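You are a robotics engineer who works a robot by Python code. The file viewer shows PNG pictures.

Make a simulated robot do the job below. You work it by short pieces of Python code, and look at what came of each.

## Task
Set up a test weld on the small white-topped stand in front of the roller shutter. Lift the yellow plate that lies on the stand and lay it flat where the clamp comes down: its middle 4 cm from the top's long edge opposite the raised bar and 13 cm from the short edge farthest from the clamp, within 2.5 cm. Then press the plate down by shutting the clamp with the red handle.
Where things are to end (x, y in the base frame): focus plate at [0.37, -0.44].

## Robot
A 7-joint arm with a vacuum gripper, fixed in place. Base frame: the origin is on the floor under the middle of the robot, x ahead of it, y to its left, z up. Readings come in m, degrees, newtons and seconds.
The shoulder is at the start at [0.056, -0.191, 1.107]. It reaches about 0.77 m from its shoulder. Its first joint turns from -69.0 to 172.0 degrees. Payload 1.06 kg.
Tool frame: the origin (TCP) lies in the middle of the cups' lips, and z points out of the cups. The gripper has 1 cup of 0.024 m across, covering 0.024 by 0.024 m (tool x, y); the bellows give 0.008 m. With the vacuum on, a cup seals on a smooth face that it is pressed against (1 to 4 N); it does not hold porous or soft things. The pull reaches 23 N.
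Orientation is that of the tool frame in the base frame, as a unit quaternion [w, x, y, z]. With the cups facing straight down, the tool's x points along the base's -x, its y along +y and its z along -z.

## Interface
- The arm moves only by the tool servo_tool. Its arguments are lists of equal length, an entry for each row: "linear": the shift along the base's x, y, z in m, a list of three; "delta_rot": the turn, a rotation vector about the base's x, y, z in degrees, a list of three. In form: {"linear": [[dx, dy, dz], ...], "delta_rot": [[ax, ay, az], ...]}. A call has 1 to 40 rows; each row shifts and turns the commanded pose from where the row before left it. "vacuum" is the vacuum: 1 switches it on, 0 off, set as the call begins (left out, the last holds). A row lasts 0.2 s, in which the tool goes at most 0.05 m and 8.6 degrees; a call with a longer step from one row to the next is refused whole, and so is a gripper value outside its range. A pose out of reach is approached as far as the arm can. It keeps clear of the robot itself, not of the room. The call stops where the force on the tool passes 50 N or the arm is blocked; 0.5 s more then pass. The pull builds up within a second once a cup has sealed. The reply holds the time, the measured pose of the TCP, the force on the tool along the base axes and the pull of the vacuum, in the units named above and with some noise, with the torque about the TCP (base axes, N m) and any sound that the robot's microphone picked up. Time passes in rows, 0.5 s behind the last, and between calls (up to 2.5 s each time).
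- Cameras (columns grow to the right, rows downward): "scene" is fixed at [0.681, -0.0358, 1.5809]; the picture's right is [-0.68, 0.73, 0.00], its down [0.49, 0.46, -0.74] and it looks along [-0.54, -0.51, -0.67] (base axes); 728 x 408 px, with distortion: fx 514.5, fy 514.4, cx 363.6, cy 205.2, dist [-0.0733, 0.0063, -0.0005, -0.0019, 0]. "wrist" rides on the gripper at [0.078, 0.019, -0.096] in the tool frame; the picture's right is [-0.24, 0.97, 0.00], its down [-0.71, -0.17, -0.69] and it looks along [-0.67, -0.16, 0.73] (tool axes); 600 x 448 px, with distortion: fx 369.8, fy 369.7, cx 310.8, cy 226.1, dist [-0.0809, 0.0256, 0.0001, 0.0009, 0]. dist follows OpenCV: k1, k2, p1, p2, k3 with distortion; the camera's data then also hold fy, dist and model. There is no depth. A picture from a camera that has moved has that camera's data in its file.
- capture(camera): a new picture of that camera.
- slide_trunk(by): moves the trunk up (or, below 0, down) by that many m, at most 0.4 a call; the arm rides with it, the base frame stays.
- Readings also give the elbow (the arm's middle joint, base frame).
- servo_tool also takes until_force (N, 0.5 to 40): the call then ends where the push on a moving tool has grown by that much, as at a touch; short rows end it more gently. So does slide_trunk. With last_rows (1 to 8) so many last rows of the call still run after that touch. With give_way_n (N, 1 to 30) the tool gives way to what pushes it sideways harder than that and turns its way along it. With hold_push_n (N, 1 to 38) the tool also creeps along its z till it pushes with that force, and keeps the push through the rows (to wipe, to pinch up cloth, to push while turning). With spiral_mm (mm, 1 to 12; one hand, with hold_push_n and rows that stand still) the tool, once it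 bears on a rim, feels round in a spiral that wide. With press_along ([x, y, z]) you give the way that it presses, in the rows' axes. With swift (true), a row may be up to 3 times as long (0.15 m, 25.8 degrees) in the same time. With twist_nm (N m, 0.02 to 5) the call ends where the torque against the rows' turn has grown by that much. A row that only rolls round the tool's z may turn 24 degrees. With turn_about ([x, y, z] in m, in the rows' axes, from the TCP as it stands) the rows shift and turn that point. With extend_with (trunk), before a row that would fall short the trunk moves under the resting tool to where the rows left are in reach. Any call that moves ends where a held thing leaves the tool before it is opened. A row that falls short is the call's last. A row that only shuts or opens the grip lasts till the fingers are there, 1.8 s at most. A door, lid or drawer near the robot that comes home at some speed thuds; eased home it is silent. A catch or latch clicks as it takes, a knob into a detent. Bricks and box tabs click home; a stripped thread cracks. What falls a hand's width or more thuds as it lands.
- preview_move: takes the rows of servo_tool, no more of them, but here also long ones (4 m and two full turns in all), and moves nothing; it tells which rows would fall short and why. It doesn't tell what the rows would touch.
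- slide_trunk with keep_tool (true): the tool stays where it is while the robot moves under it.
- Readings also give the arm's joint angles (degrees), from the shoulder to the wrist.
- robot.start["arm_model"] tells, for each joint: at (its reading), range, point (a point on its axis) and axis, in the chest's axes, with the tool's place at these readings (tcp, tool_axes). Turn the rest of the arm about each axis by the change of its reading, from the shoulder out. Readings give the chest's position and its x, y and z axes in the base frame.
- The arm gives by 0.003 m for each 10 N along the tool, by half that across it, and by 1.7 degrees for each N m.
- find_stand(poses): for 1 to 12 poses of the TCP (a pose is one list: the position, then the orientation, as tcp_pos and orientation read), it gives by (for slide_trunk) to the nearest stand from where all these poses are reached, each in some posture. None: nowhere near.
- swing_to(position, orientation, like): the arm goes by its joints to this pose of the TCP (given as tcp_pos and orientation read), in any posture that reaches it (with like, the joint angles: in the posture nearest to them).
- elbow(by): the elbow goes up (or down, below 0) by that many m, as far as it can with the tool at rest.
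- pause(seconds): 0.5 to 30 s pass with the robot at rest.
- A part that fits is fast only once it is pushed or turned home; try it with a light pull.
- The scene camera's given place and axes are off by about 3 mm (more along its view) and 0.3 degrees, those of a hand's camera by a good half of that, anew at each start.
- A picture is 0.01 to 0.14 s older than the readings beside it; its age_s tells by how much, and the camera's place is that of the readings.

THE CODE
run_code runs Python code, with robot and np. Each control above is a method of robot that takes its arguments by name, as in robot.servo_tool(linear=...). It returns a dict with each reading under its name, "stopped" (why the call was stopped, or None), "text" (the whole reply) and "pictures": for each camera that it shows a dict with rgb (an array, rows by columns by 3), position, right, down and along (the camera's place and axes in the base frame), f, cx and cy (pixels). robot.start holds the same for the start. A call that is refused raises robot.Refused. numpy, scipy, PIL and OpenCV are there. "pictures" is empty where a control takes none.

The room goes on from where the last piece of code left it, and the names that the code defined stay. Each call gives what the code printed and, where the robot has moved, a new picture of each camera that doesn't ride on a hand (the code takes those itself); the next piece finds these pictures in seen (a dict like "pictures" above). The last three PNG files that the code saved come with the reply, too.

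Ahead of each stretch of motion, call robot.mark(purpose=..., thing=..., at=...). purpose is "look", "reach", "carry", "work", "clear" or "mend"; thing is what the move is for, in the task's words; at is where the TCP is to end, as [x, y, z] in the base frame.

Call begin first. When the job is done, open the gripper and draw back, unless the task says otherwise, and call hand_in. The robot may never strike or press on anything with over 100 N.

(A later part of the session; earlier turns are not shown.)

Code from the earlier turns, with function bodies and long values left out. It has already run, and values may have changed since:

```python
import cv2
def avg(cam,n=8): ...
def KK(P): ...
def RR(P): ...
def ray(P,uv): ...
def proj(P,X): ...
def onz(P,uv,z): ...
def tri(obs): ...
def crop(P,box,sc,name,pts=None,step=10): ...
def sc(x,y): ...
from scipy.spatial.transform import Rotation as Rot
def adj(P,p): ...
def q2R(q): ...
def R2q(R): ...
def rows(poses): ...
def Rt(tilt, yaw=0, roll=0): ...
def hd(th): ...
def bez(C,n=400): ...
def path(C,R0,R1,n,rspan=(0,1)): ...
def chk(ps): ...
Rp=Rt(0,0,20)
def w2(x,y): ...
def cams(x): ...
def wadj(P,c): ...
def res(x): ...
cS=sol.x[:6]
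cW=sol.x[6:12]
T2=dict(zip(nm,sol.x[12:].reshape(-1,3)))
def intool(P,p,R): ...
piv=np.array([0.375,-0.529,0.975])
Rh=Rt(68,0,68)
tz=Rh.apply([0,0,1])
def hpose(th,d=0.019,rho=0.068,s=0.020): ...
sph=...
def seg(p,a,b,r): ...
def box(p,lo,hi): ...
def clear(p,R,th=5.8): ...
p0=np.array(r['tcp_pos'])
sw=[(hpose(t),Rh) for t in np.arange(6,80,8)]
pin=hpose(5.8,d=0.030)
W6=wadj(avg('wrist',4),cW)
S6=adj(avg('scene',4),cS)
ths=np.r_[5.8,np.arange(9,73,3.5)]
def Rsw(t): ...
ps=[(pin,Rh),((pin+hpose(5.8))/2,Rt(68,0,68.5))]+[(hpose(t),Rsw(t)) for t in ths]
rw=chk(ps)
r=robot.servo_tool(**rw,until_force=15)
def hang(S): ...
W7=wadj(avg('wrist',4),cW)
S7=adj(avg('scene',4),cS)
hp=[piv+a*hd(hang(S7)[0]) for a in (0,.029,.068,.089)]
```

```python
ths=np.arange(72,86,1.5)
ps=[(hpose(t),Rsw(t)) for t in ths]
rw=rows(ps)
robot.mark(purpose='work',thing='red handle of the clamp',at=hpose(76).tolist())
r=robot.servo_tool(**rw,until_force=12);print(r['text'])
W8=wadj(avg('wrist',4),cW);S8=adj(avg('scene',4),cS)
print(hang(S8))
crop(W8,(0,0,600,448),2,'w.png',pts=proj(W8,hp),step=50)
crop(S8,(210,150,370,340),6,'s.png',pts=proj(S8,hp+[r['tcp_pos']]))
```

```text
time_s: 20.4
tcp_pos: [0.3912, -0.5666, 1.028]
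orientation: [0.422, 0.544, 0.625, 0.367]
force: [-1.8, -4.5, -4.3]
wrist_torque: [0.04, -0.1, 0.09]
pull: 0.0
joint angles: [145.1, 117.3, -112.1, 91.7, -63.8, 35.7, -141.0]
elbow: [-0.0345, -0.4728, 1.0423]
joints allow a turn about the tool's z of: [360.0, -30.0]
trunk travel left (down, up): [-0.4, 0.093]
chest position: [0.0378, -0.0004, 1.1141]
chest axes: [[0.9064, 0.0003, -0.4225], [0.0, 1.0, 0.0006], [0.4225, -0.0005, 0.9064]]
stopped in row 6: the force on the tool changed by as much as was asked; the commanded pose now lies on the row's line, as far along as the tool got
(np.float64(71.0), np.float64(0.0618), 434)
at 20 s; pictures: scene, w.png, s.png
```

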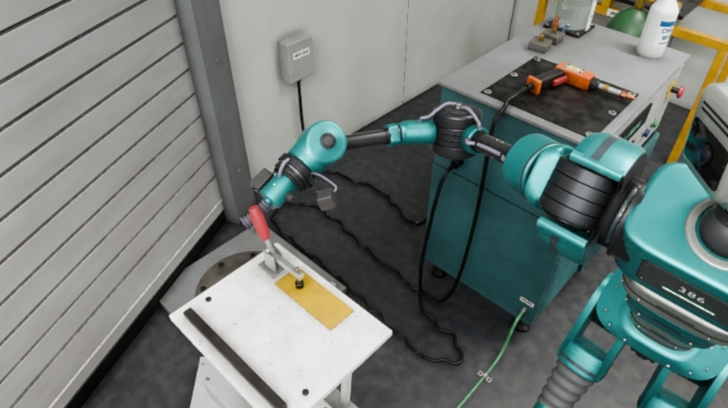

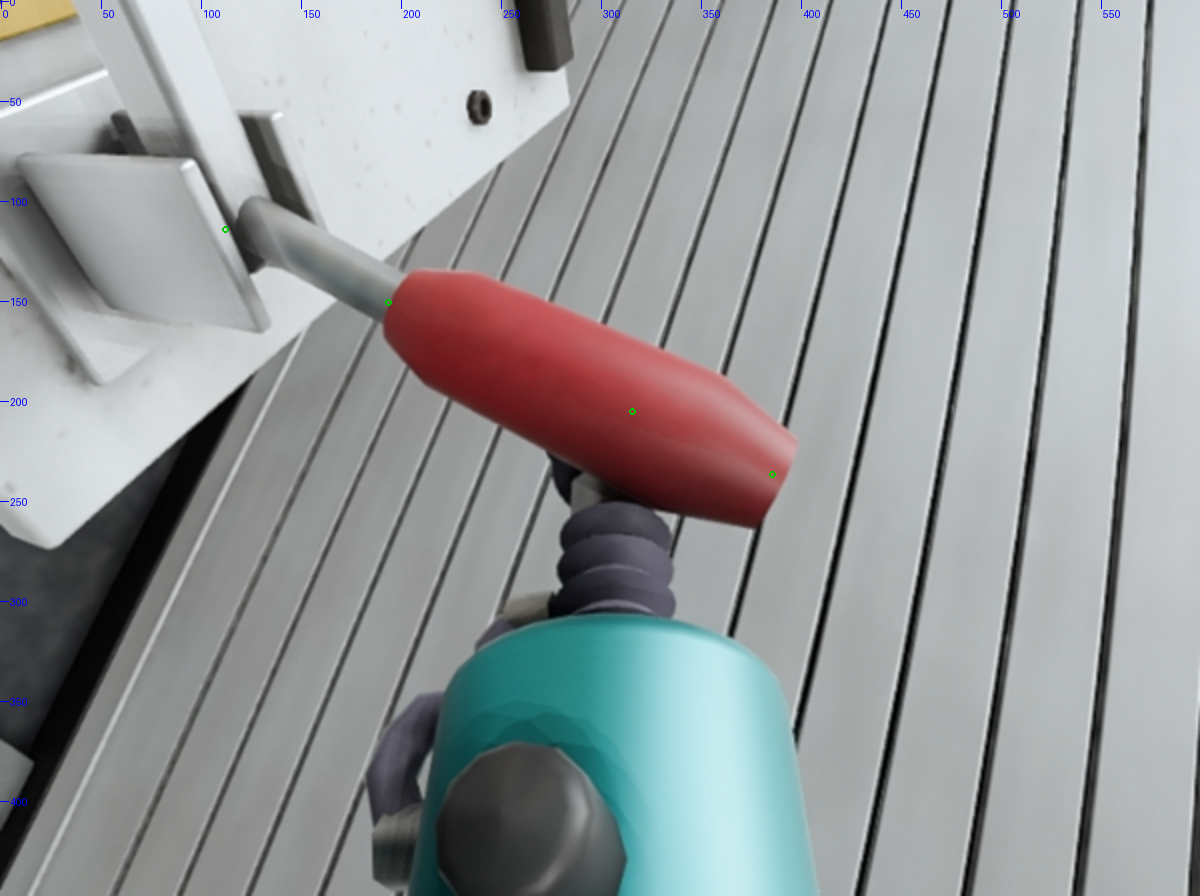

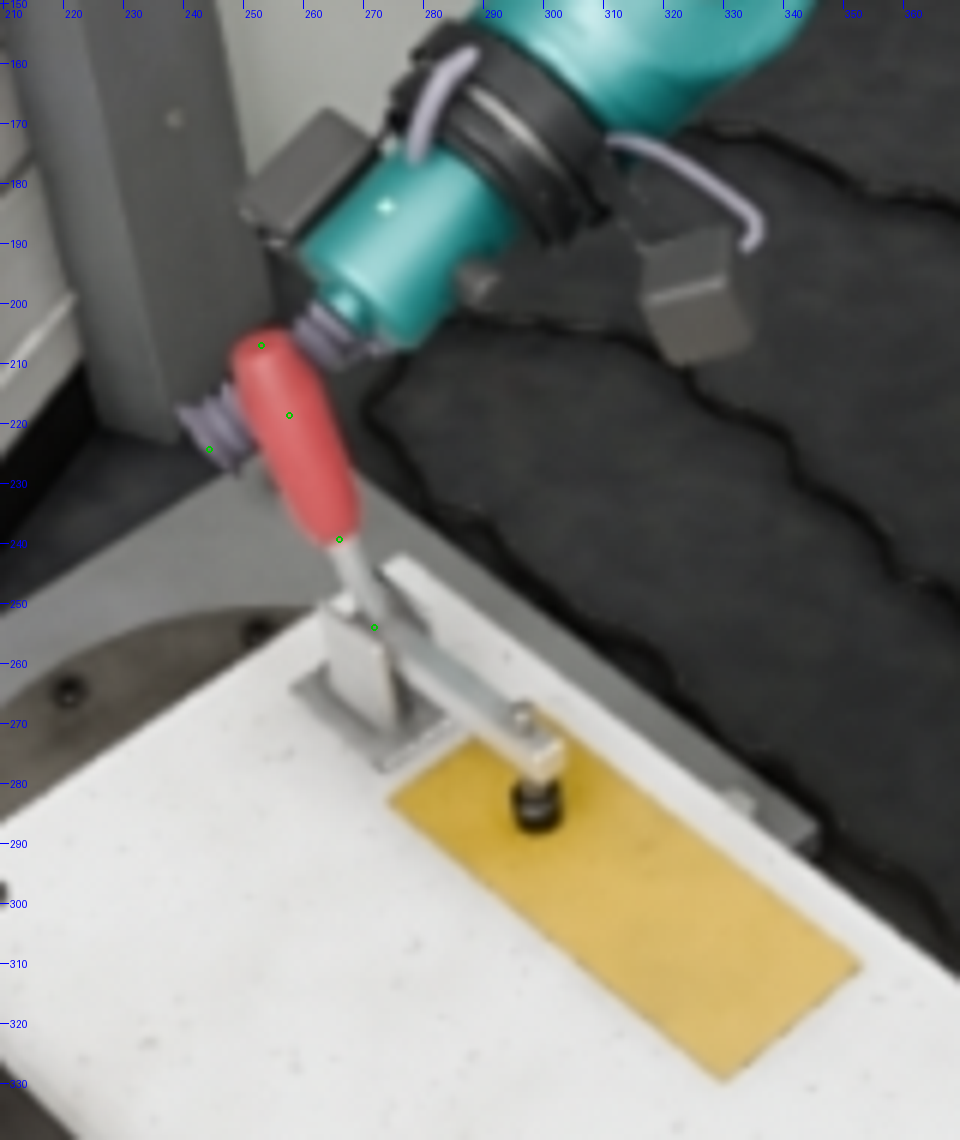

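```python
S8=adj(avg('scene',12),cS)
def circ(c,rr): return [np.array(c)+rr*np.array([np.cos(a),np.sin(a),0]) for a in np.linspace(0,2*np.pi,16,endpoint=False)]
def onx(P,uv,x=0.375): d=ray(P,uv);return P['position']+d*(x-P['position'][0])/d[0]
Rr=Rot.from_euler('x',-(71-5.5),degrees=True)
for k in ('pad','arm end','spindle top'): 
    X=piv+Rr.apply(T2[k]-piv);print(k,X.round(4),proj(S8,X).round(1))
print('pad seen',onx(S8,(299,283.5)).round(4))
padc=onx(S8,(299,283.5))
crop(S8,(275,255,325,300),20,'s.png',pts=proj(S8,circ([padc[0],padc[1],0.9485],0.0065)),step=5)
cs=np.array([onz(S8,(210+x/6-.5,150+y/6-.5),0.9475) for x,y in ((386,802),(724,1084),(865,966))]);print(cs.round(4),(cs[0]+cs[2])/2)
```

```text
pad [ 0.3752 -0.4667  0.9485] [[299.  285.5]]
arm end [ 0.3752 -0.4573  0.9725] [[301.6 278.8]]
spindle top [ 0.3746 -0.4655  0.9866] [[297.6 269.8]]
pad seen [ 0.375  -0.4661  0.9537]
[[ 0.3991 -0.5001  0.9475]
 [ 0.3992 -0.3709  0.9475]
 [ 0.3502 -0.3704  0.9475]] [ 0.37466024 -0.43525118  0.9475    ]
at 20 s; pictures: s.png
```

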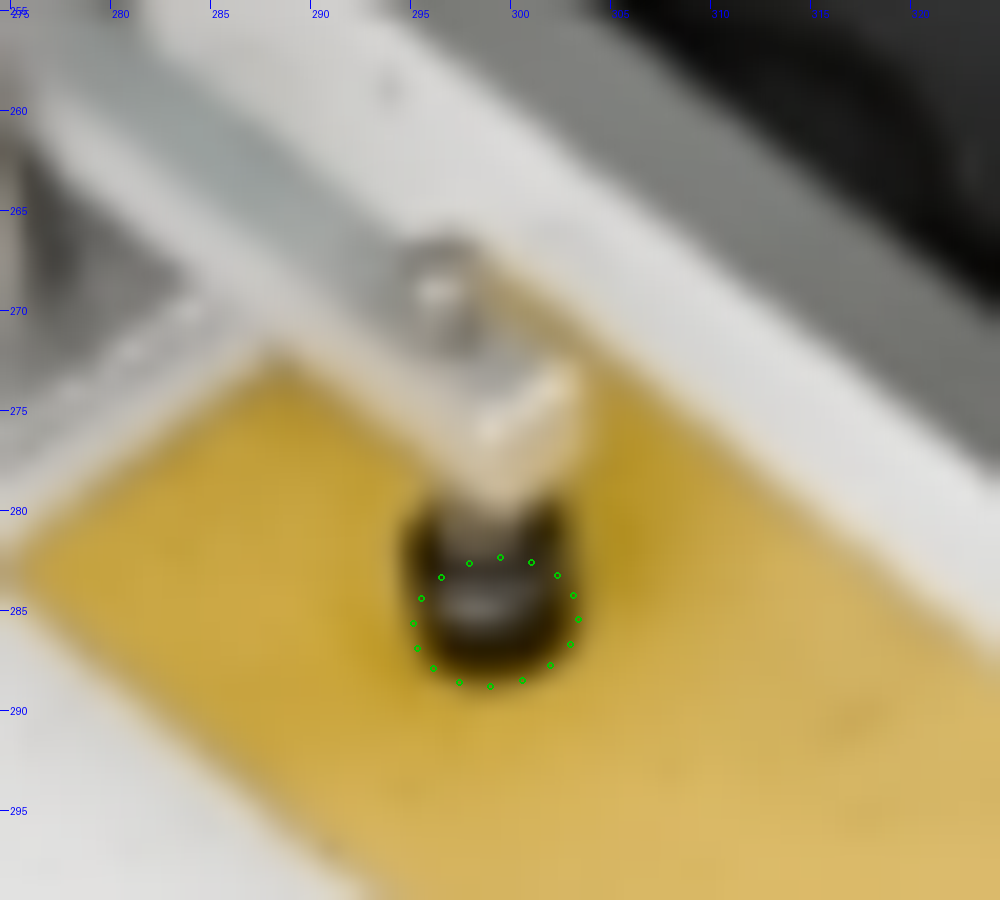

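```python
W8=wadj(avg('wrist',12),cW)
Q=dict(W8);g=W8['rgb'].astype(float);Q['rgb']=np.clip((g-110)*2,0,255).astype(np.uint8)
crop(Q,(0,0,210,190),6,'w.png')
```

```text
at 20 s; pictures: w.png
```

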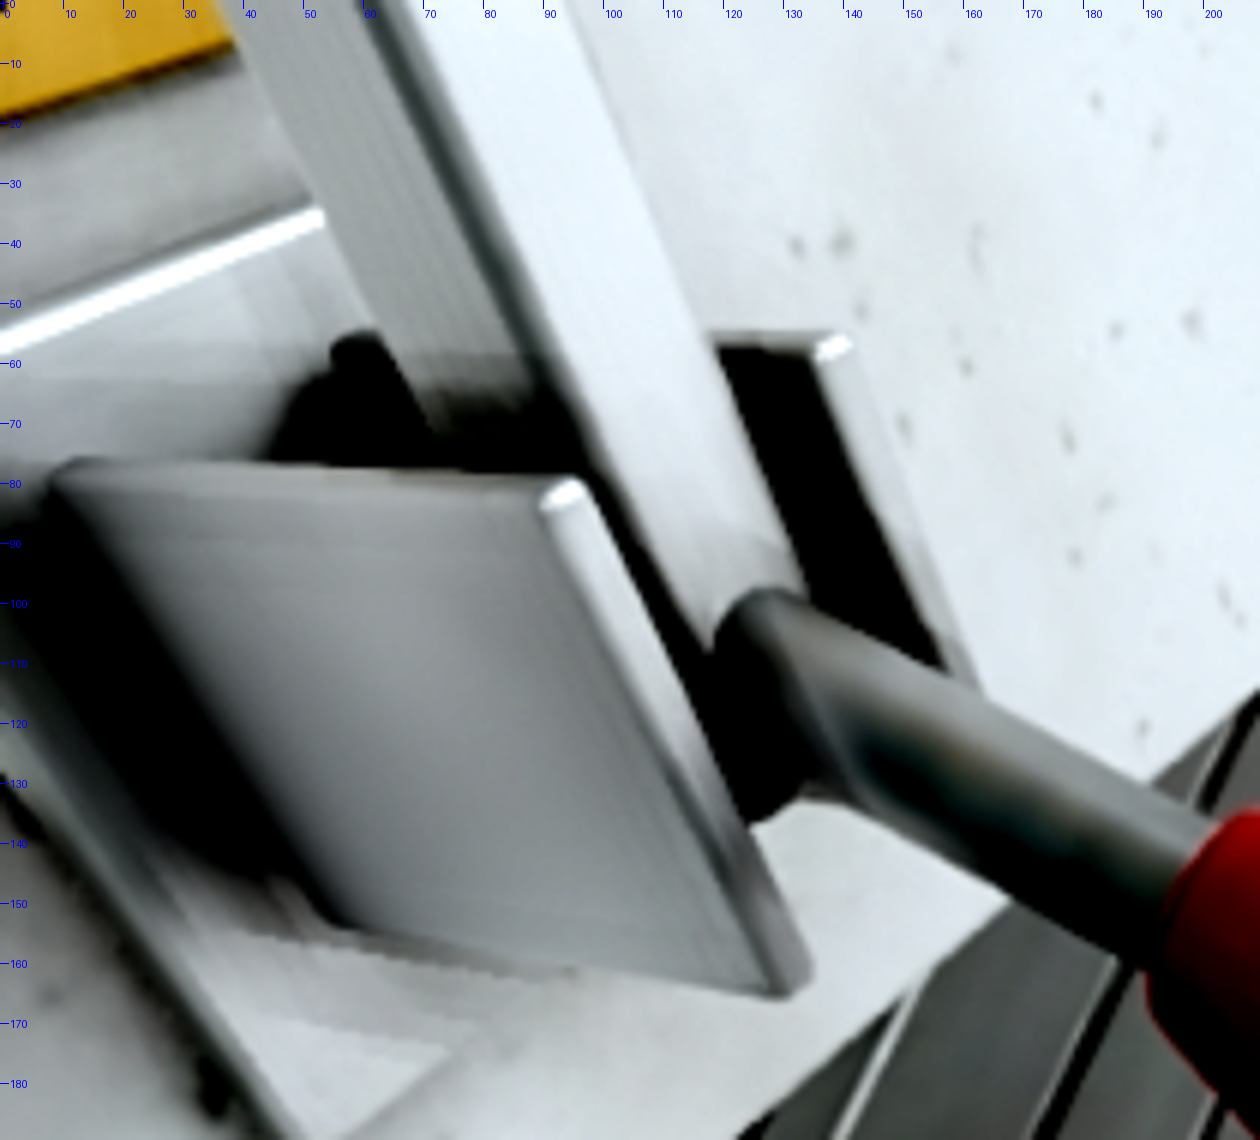

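```python
def w6(x,y): return (x/6-.5,y/6-.5)
for n,a,b,x in (('arm top near',(401,0),(708,650),.371),('arm top far',(570,0),(808,590),.379),('arm bottom',(215,0),(432,425),.371),('cheek top',(588,487),(810,960),.368),('cheek bottom',(50,490),(325,912),.365)):
    A=onx(W8,w6(*a),x);B=onx(W8,w6(*b),x);print(n,A.round(4),B.round(4),np.degrees(np.arctan2(A[2]-B[2],A[1]-B[1])).round(1))
p0=np.array(r['tcp_pos']);R0=Rsw(75)
n=np.cross(tz,hd(71));n/=np.linalg.norm(n);n*=np.sign(n@hd(161))
pe=np.array([0.285,-0.565,1.10])
ps=path([p0,p0-0.03*n,p0-0.025*n-0.07*tz,pe],R0,R0,9)
for p,R in ps: print(p.round(3),clear(p,R,71)['handle'])
rw=chk(ps)
```

```text
arm top near [ 0.371  -0.4971  0.9835] [ 0.371  -0.5244  0.984 ] -0.9
arm top far [ 0.379  -0.499   0.9831] [ 0.379  -0.5253  0.9825] 1.3
arm bottom [ 0.371  -0.4966  0.9726] [ 0.371  -0.514   0.9725] 0.2
cheek top [ 0.368  -0.5152  0.9852] [ 0.368  -0.5394  0.9849] 0.7
cheek bottom [ 0.365  -0.5152  0.9511] [ 0.365  -0.539   0.9516] -1.1
[ 0.391 -0.567  1.028] (np.float64(-0.003), 1)
[ 0.389 -0.574  1.026] (np.float64(0.005), 1)
[ 0.378 -0.582  1.028] (np.float64(0.01), 0)
[ 0.361 -0.586  1.035] (np.float64(0.016), 0)
[ 0.343 -0.585  1.045] (np.float64(0.025), 0)
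[ 0.325 -0.582  1.058] (np.float64(0.038), 0)
[ 0.31  -0.577  1.071] (np.float64(0.053), 0)
[ 0.298 -0.572  1.084] (np.float64(0.067), 0)
[ 0.289 -0.568  1.094] (np.float64(0.078), 0)
[ 0.285 -0.565  1.1  ] (np.float64(0.084), 0)
9 rows, max 0.022 0.0 every row is in reach
at 20 s; pictures: scene
```

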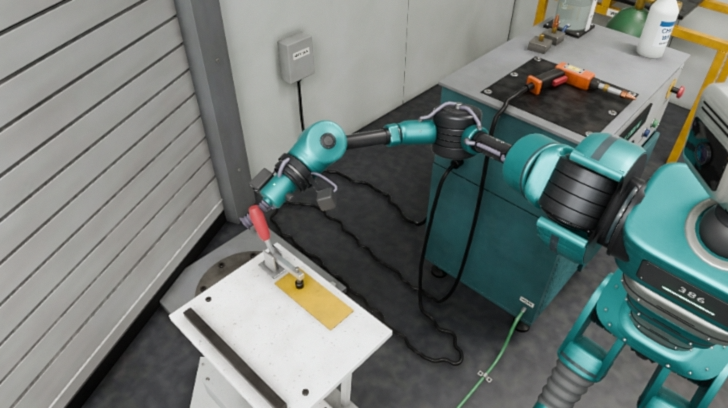

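```python
robot.mark(purpose='clear',thing='red handle of the clamp',at=pe.tolist())
r=robot.servo_tool(**rw,vacuum=0);print(r['text'])
W9=wadj(avg('wrist',4),cW);S9=adj(avg('scene',8),cS)
print(hang(S9))
im=S9['rgb'].astype(int);m=((im[...,0]>im[...,2]+55)&(im[...,1]>im[...,2]+35));m[:255]=0;m[:,:260]=0;m[:,380:]=0
v,u=np.nonzero(m);XY=np.array([onz(S9,(a,b),0.948)[:2] for a,b in zip(u,v)],np.float32);print(cv2.minAreaRect(XY))
crop(W9,(0,0,600,448),2,'w.png',step=50)
crop(S9,(160,170,400,408),5,'s.png')
```

```text
time_s: 22.8
tcp_pos: [0.2848, -0.5632, 1.101]
orientation: [0.423, 0.543, 0.625, 0.367]
force: [0.3, 0.5, 0.2]
wrist_torque: [0.05, -0.02, 0.01]
pull: 0.0
joint angles: [137.7, 130.1, -88.7, 99.3, -63.1, 53.6, -137.5]
elbow: [-0.1018, -0.4397, 1.0411]
joints allow a turn about the tool's z of: [360.0, -40.0]
trunk travel left (down, up): [-0.4, 0.093]
chest position: [0.037, -0.0, 1.1155]
chest axes: [[0.9074, 0.0, -0.4203], [0.0, 1.0, 0.0], [0.4203, 0.0, 0.9074]]
(np.float64(71.0), np.float64(0.0619), 438)
((0.3745495676994324, -0.43585774302482605), (0.05034923925995827, 0.12999103963375092), 0.044085852801799774)
at 23 s; pictures: scene, w.png, s.png
```

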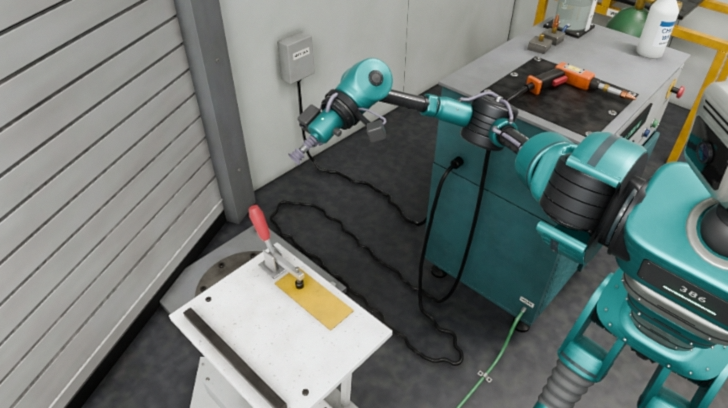

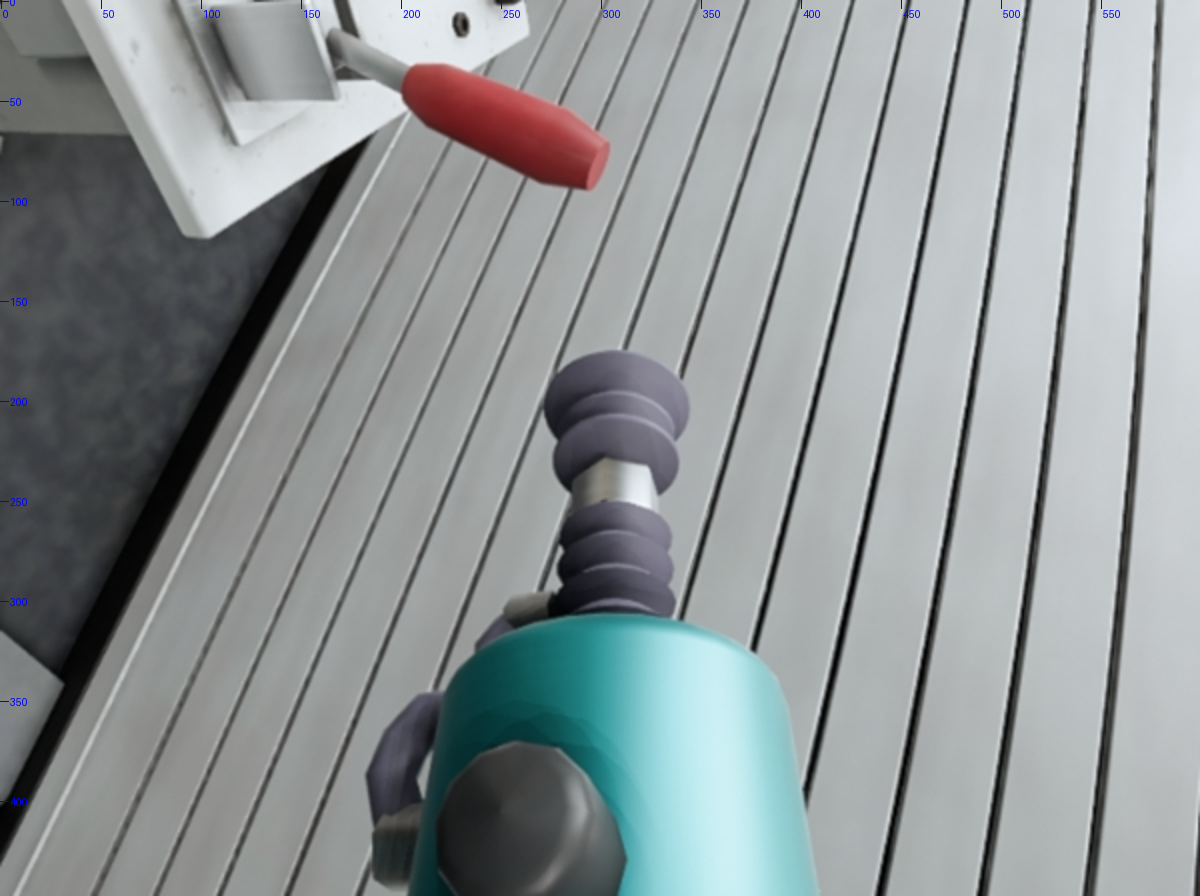

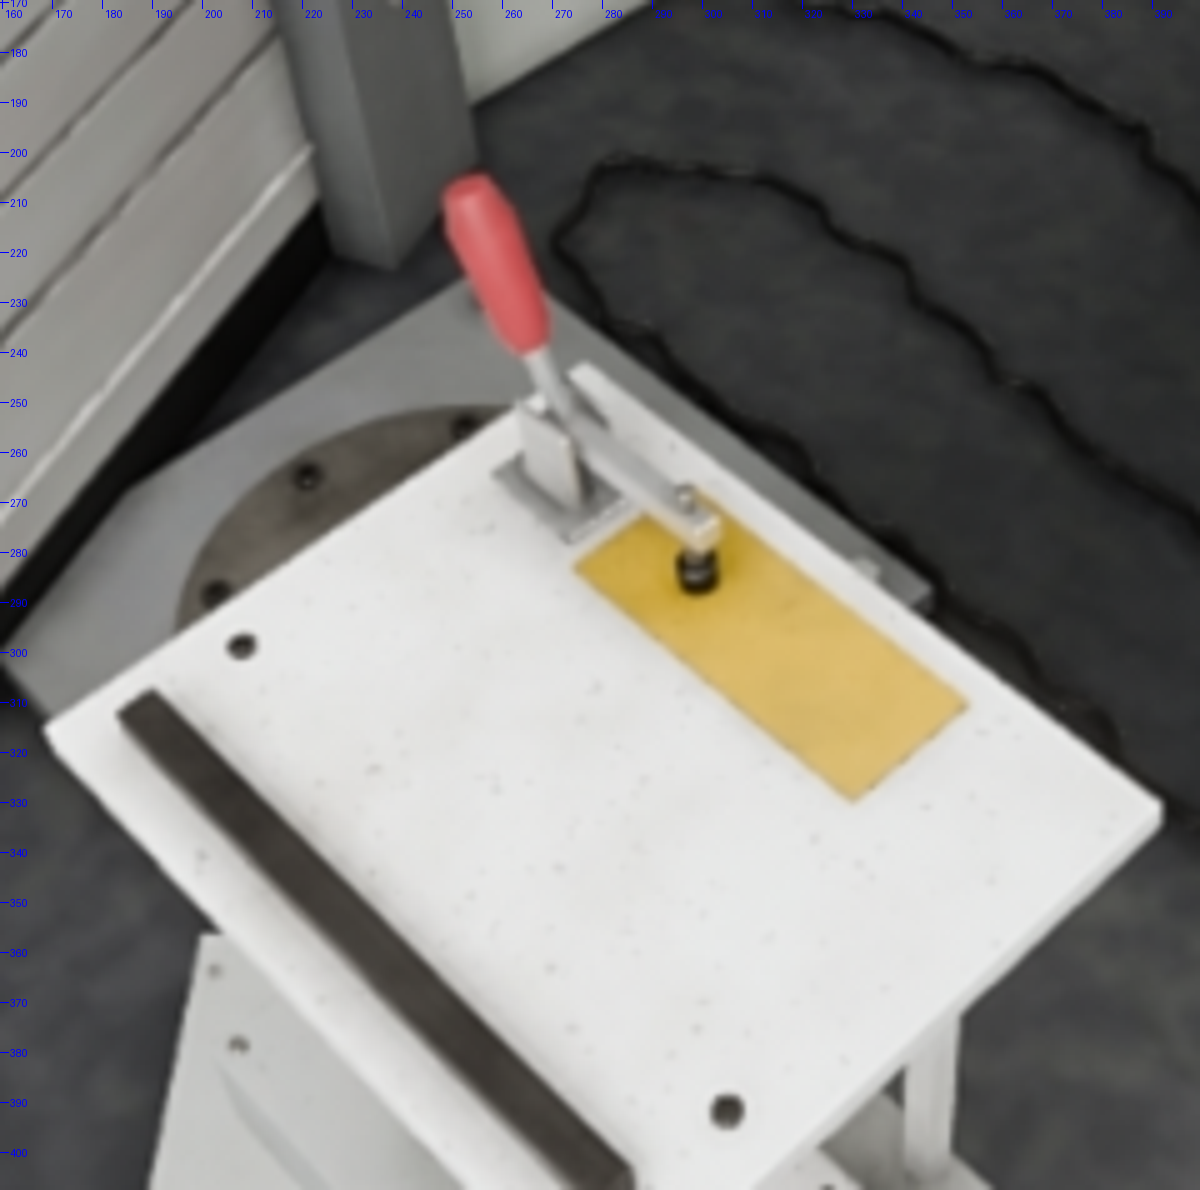

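Request:
hand_in()

```text
Handed in.
```

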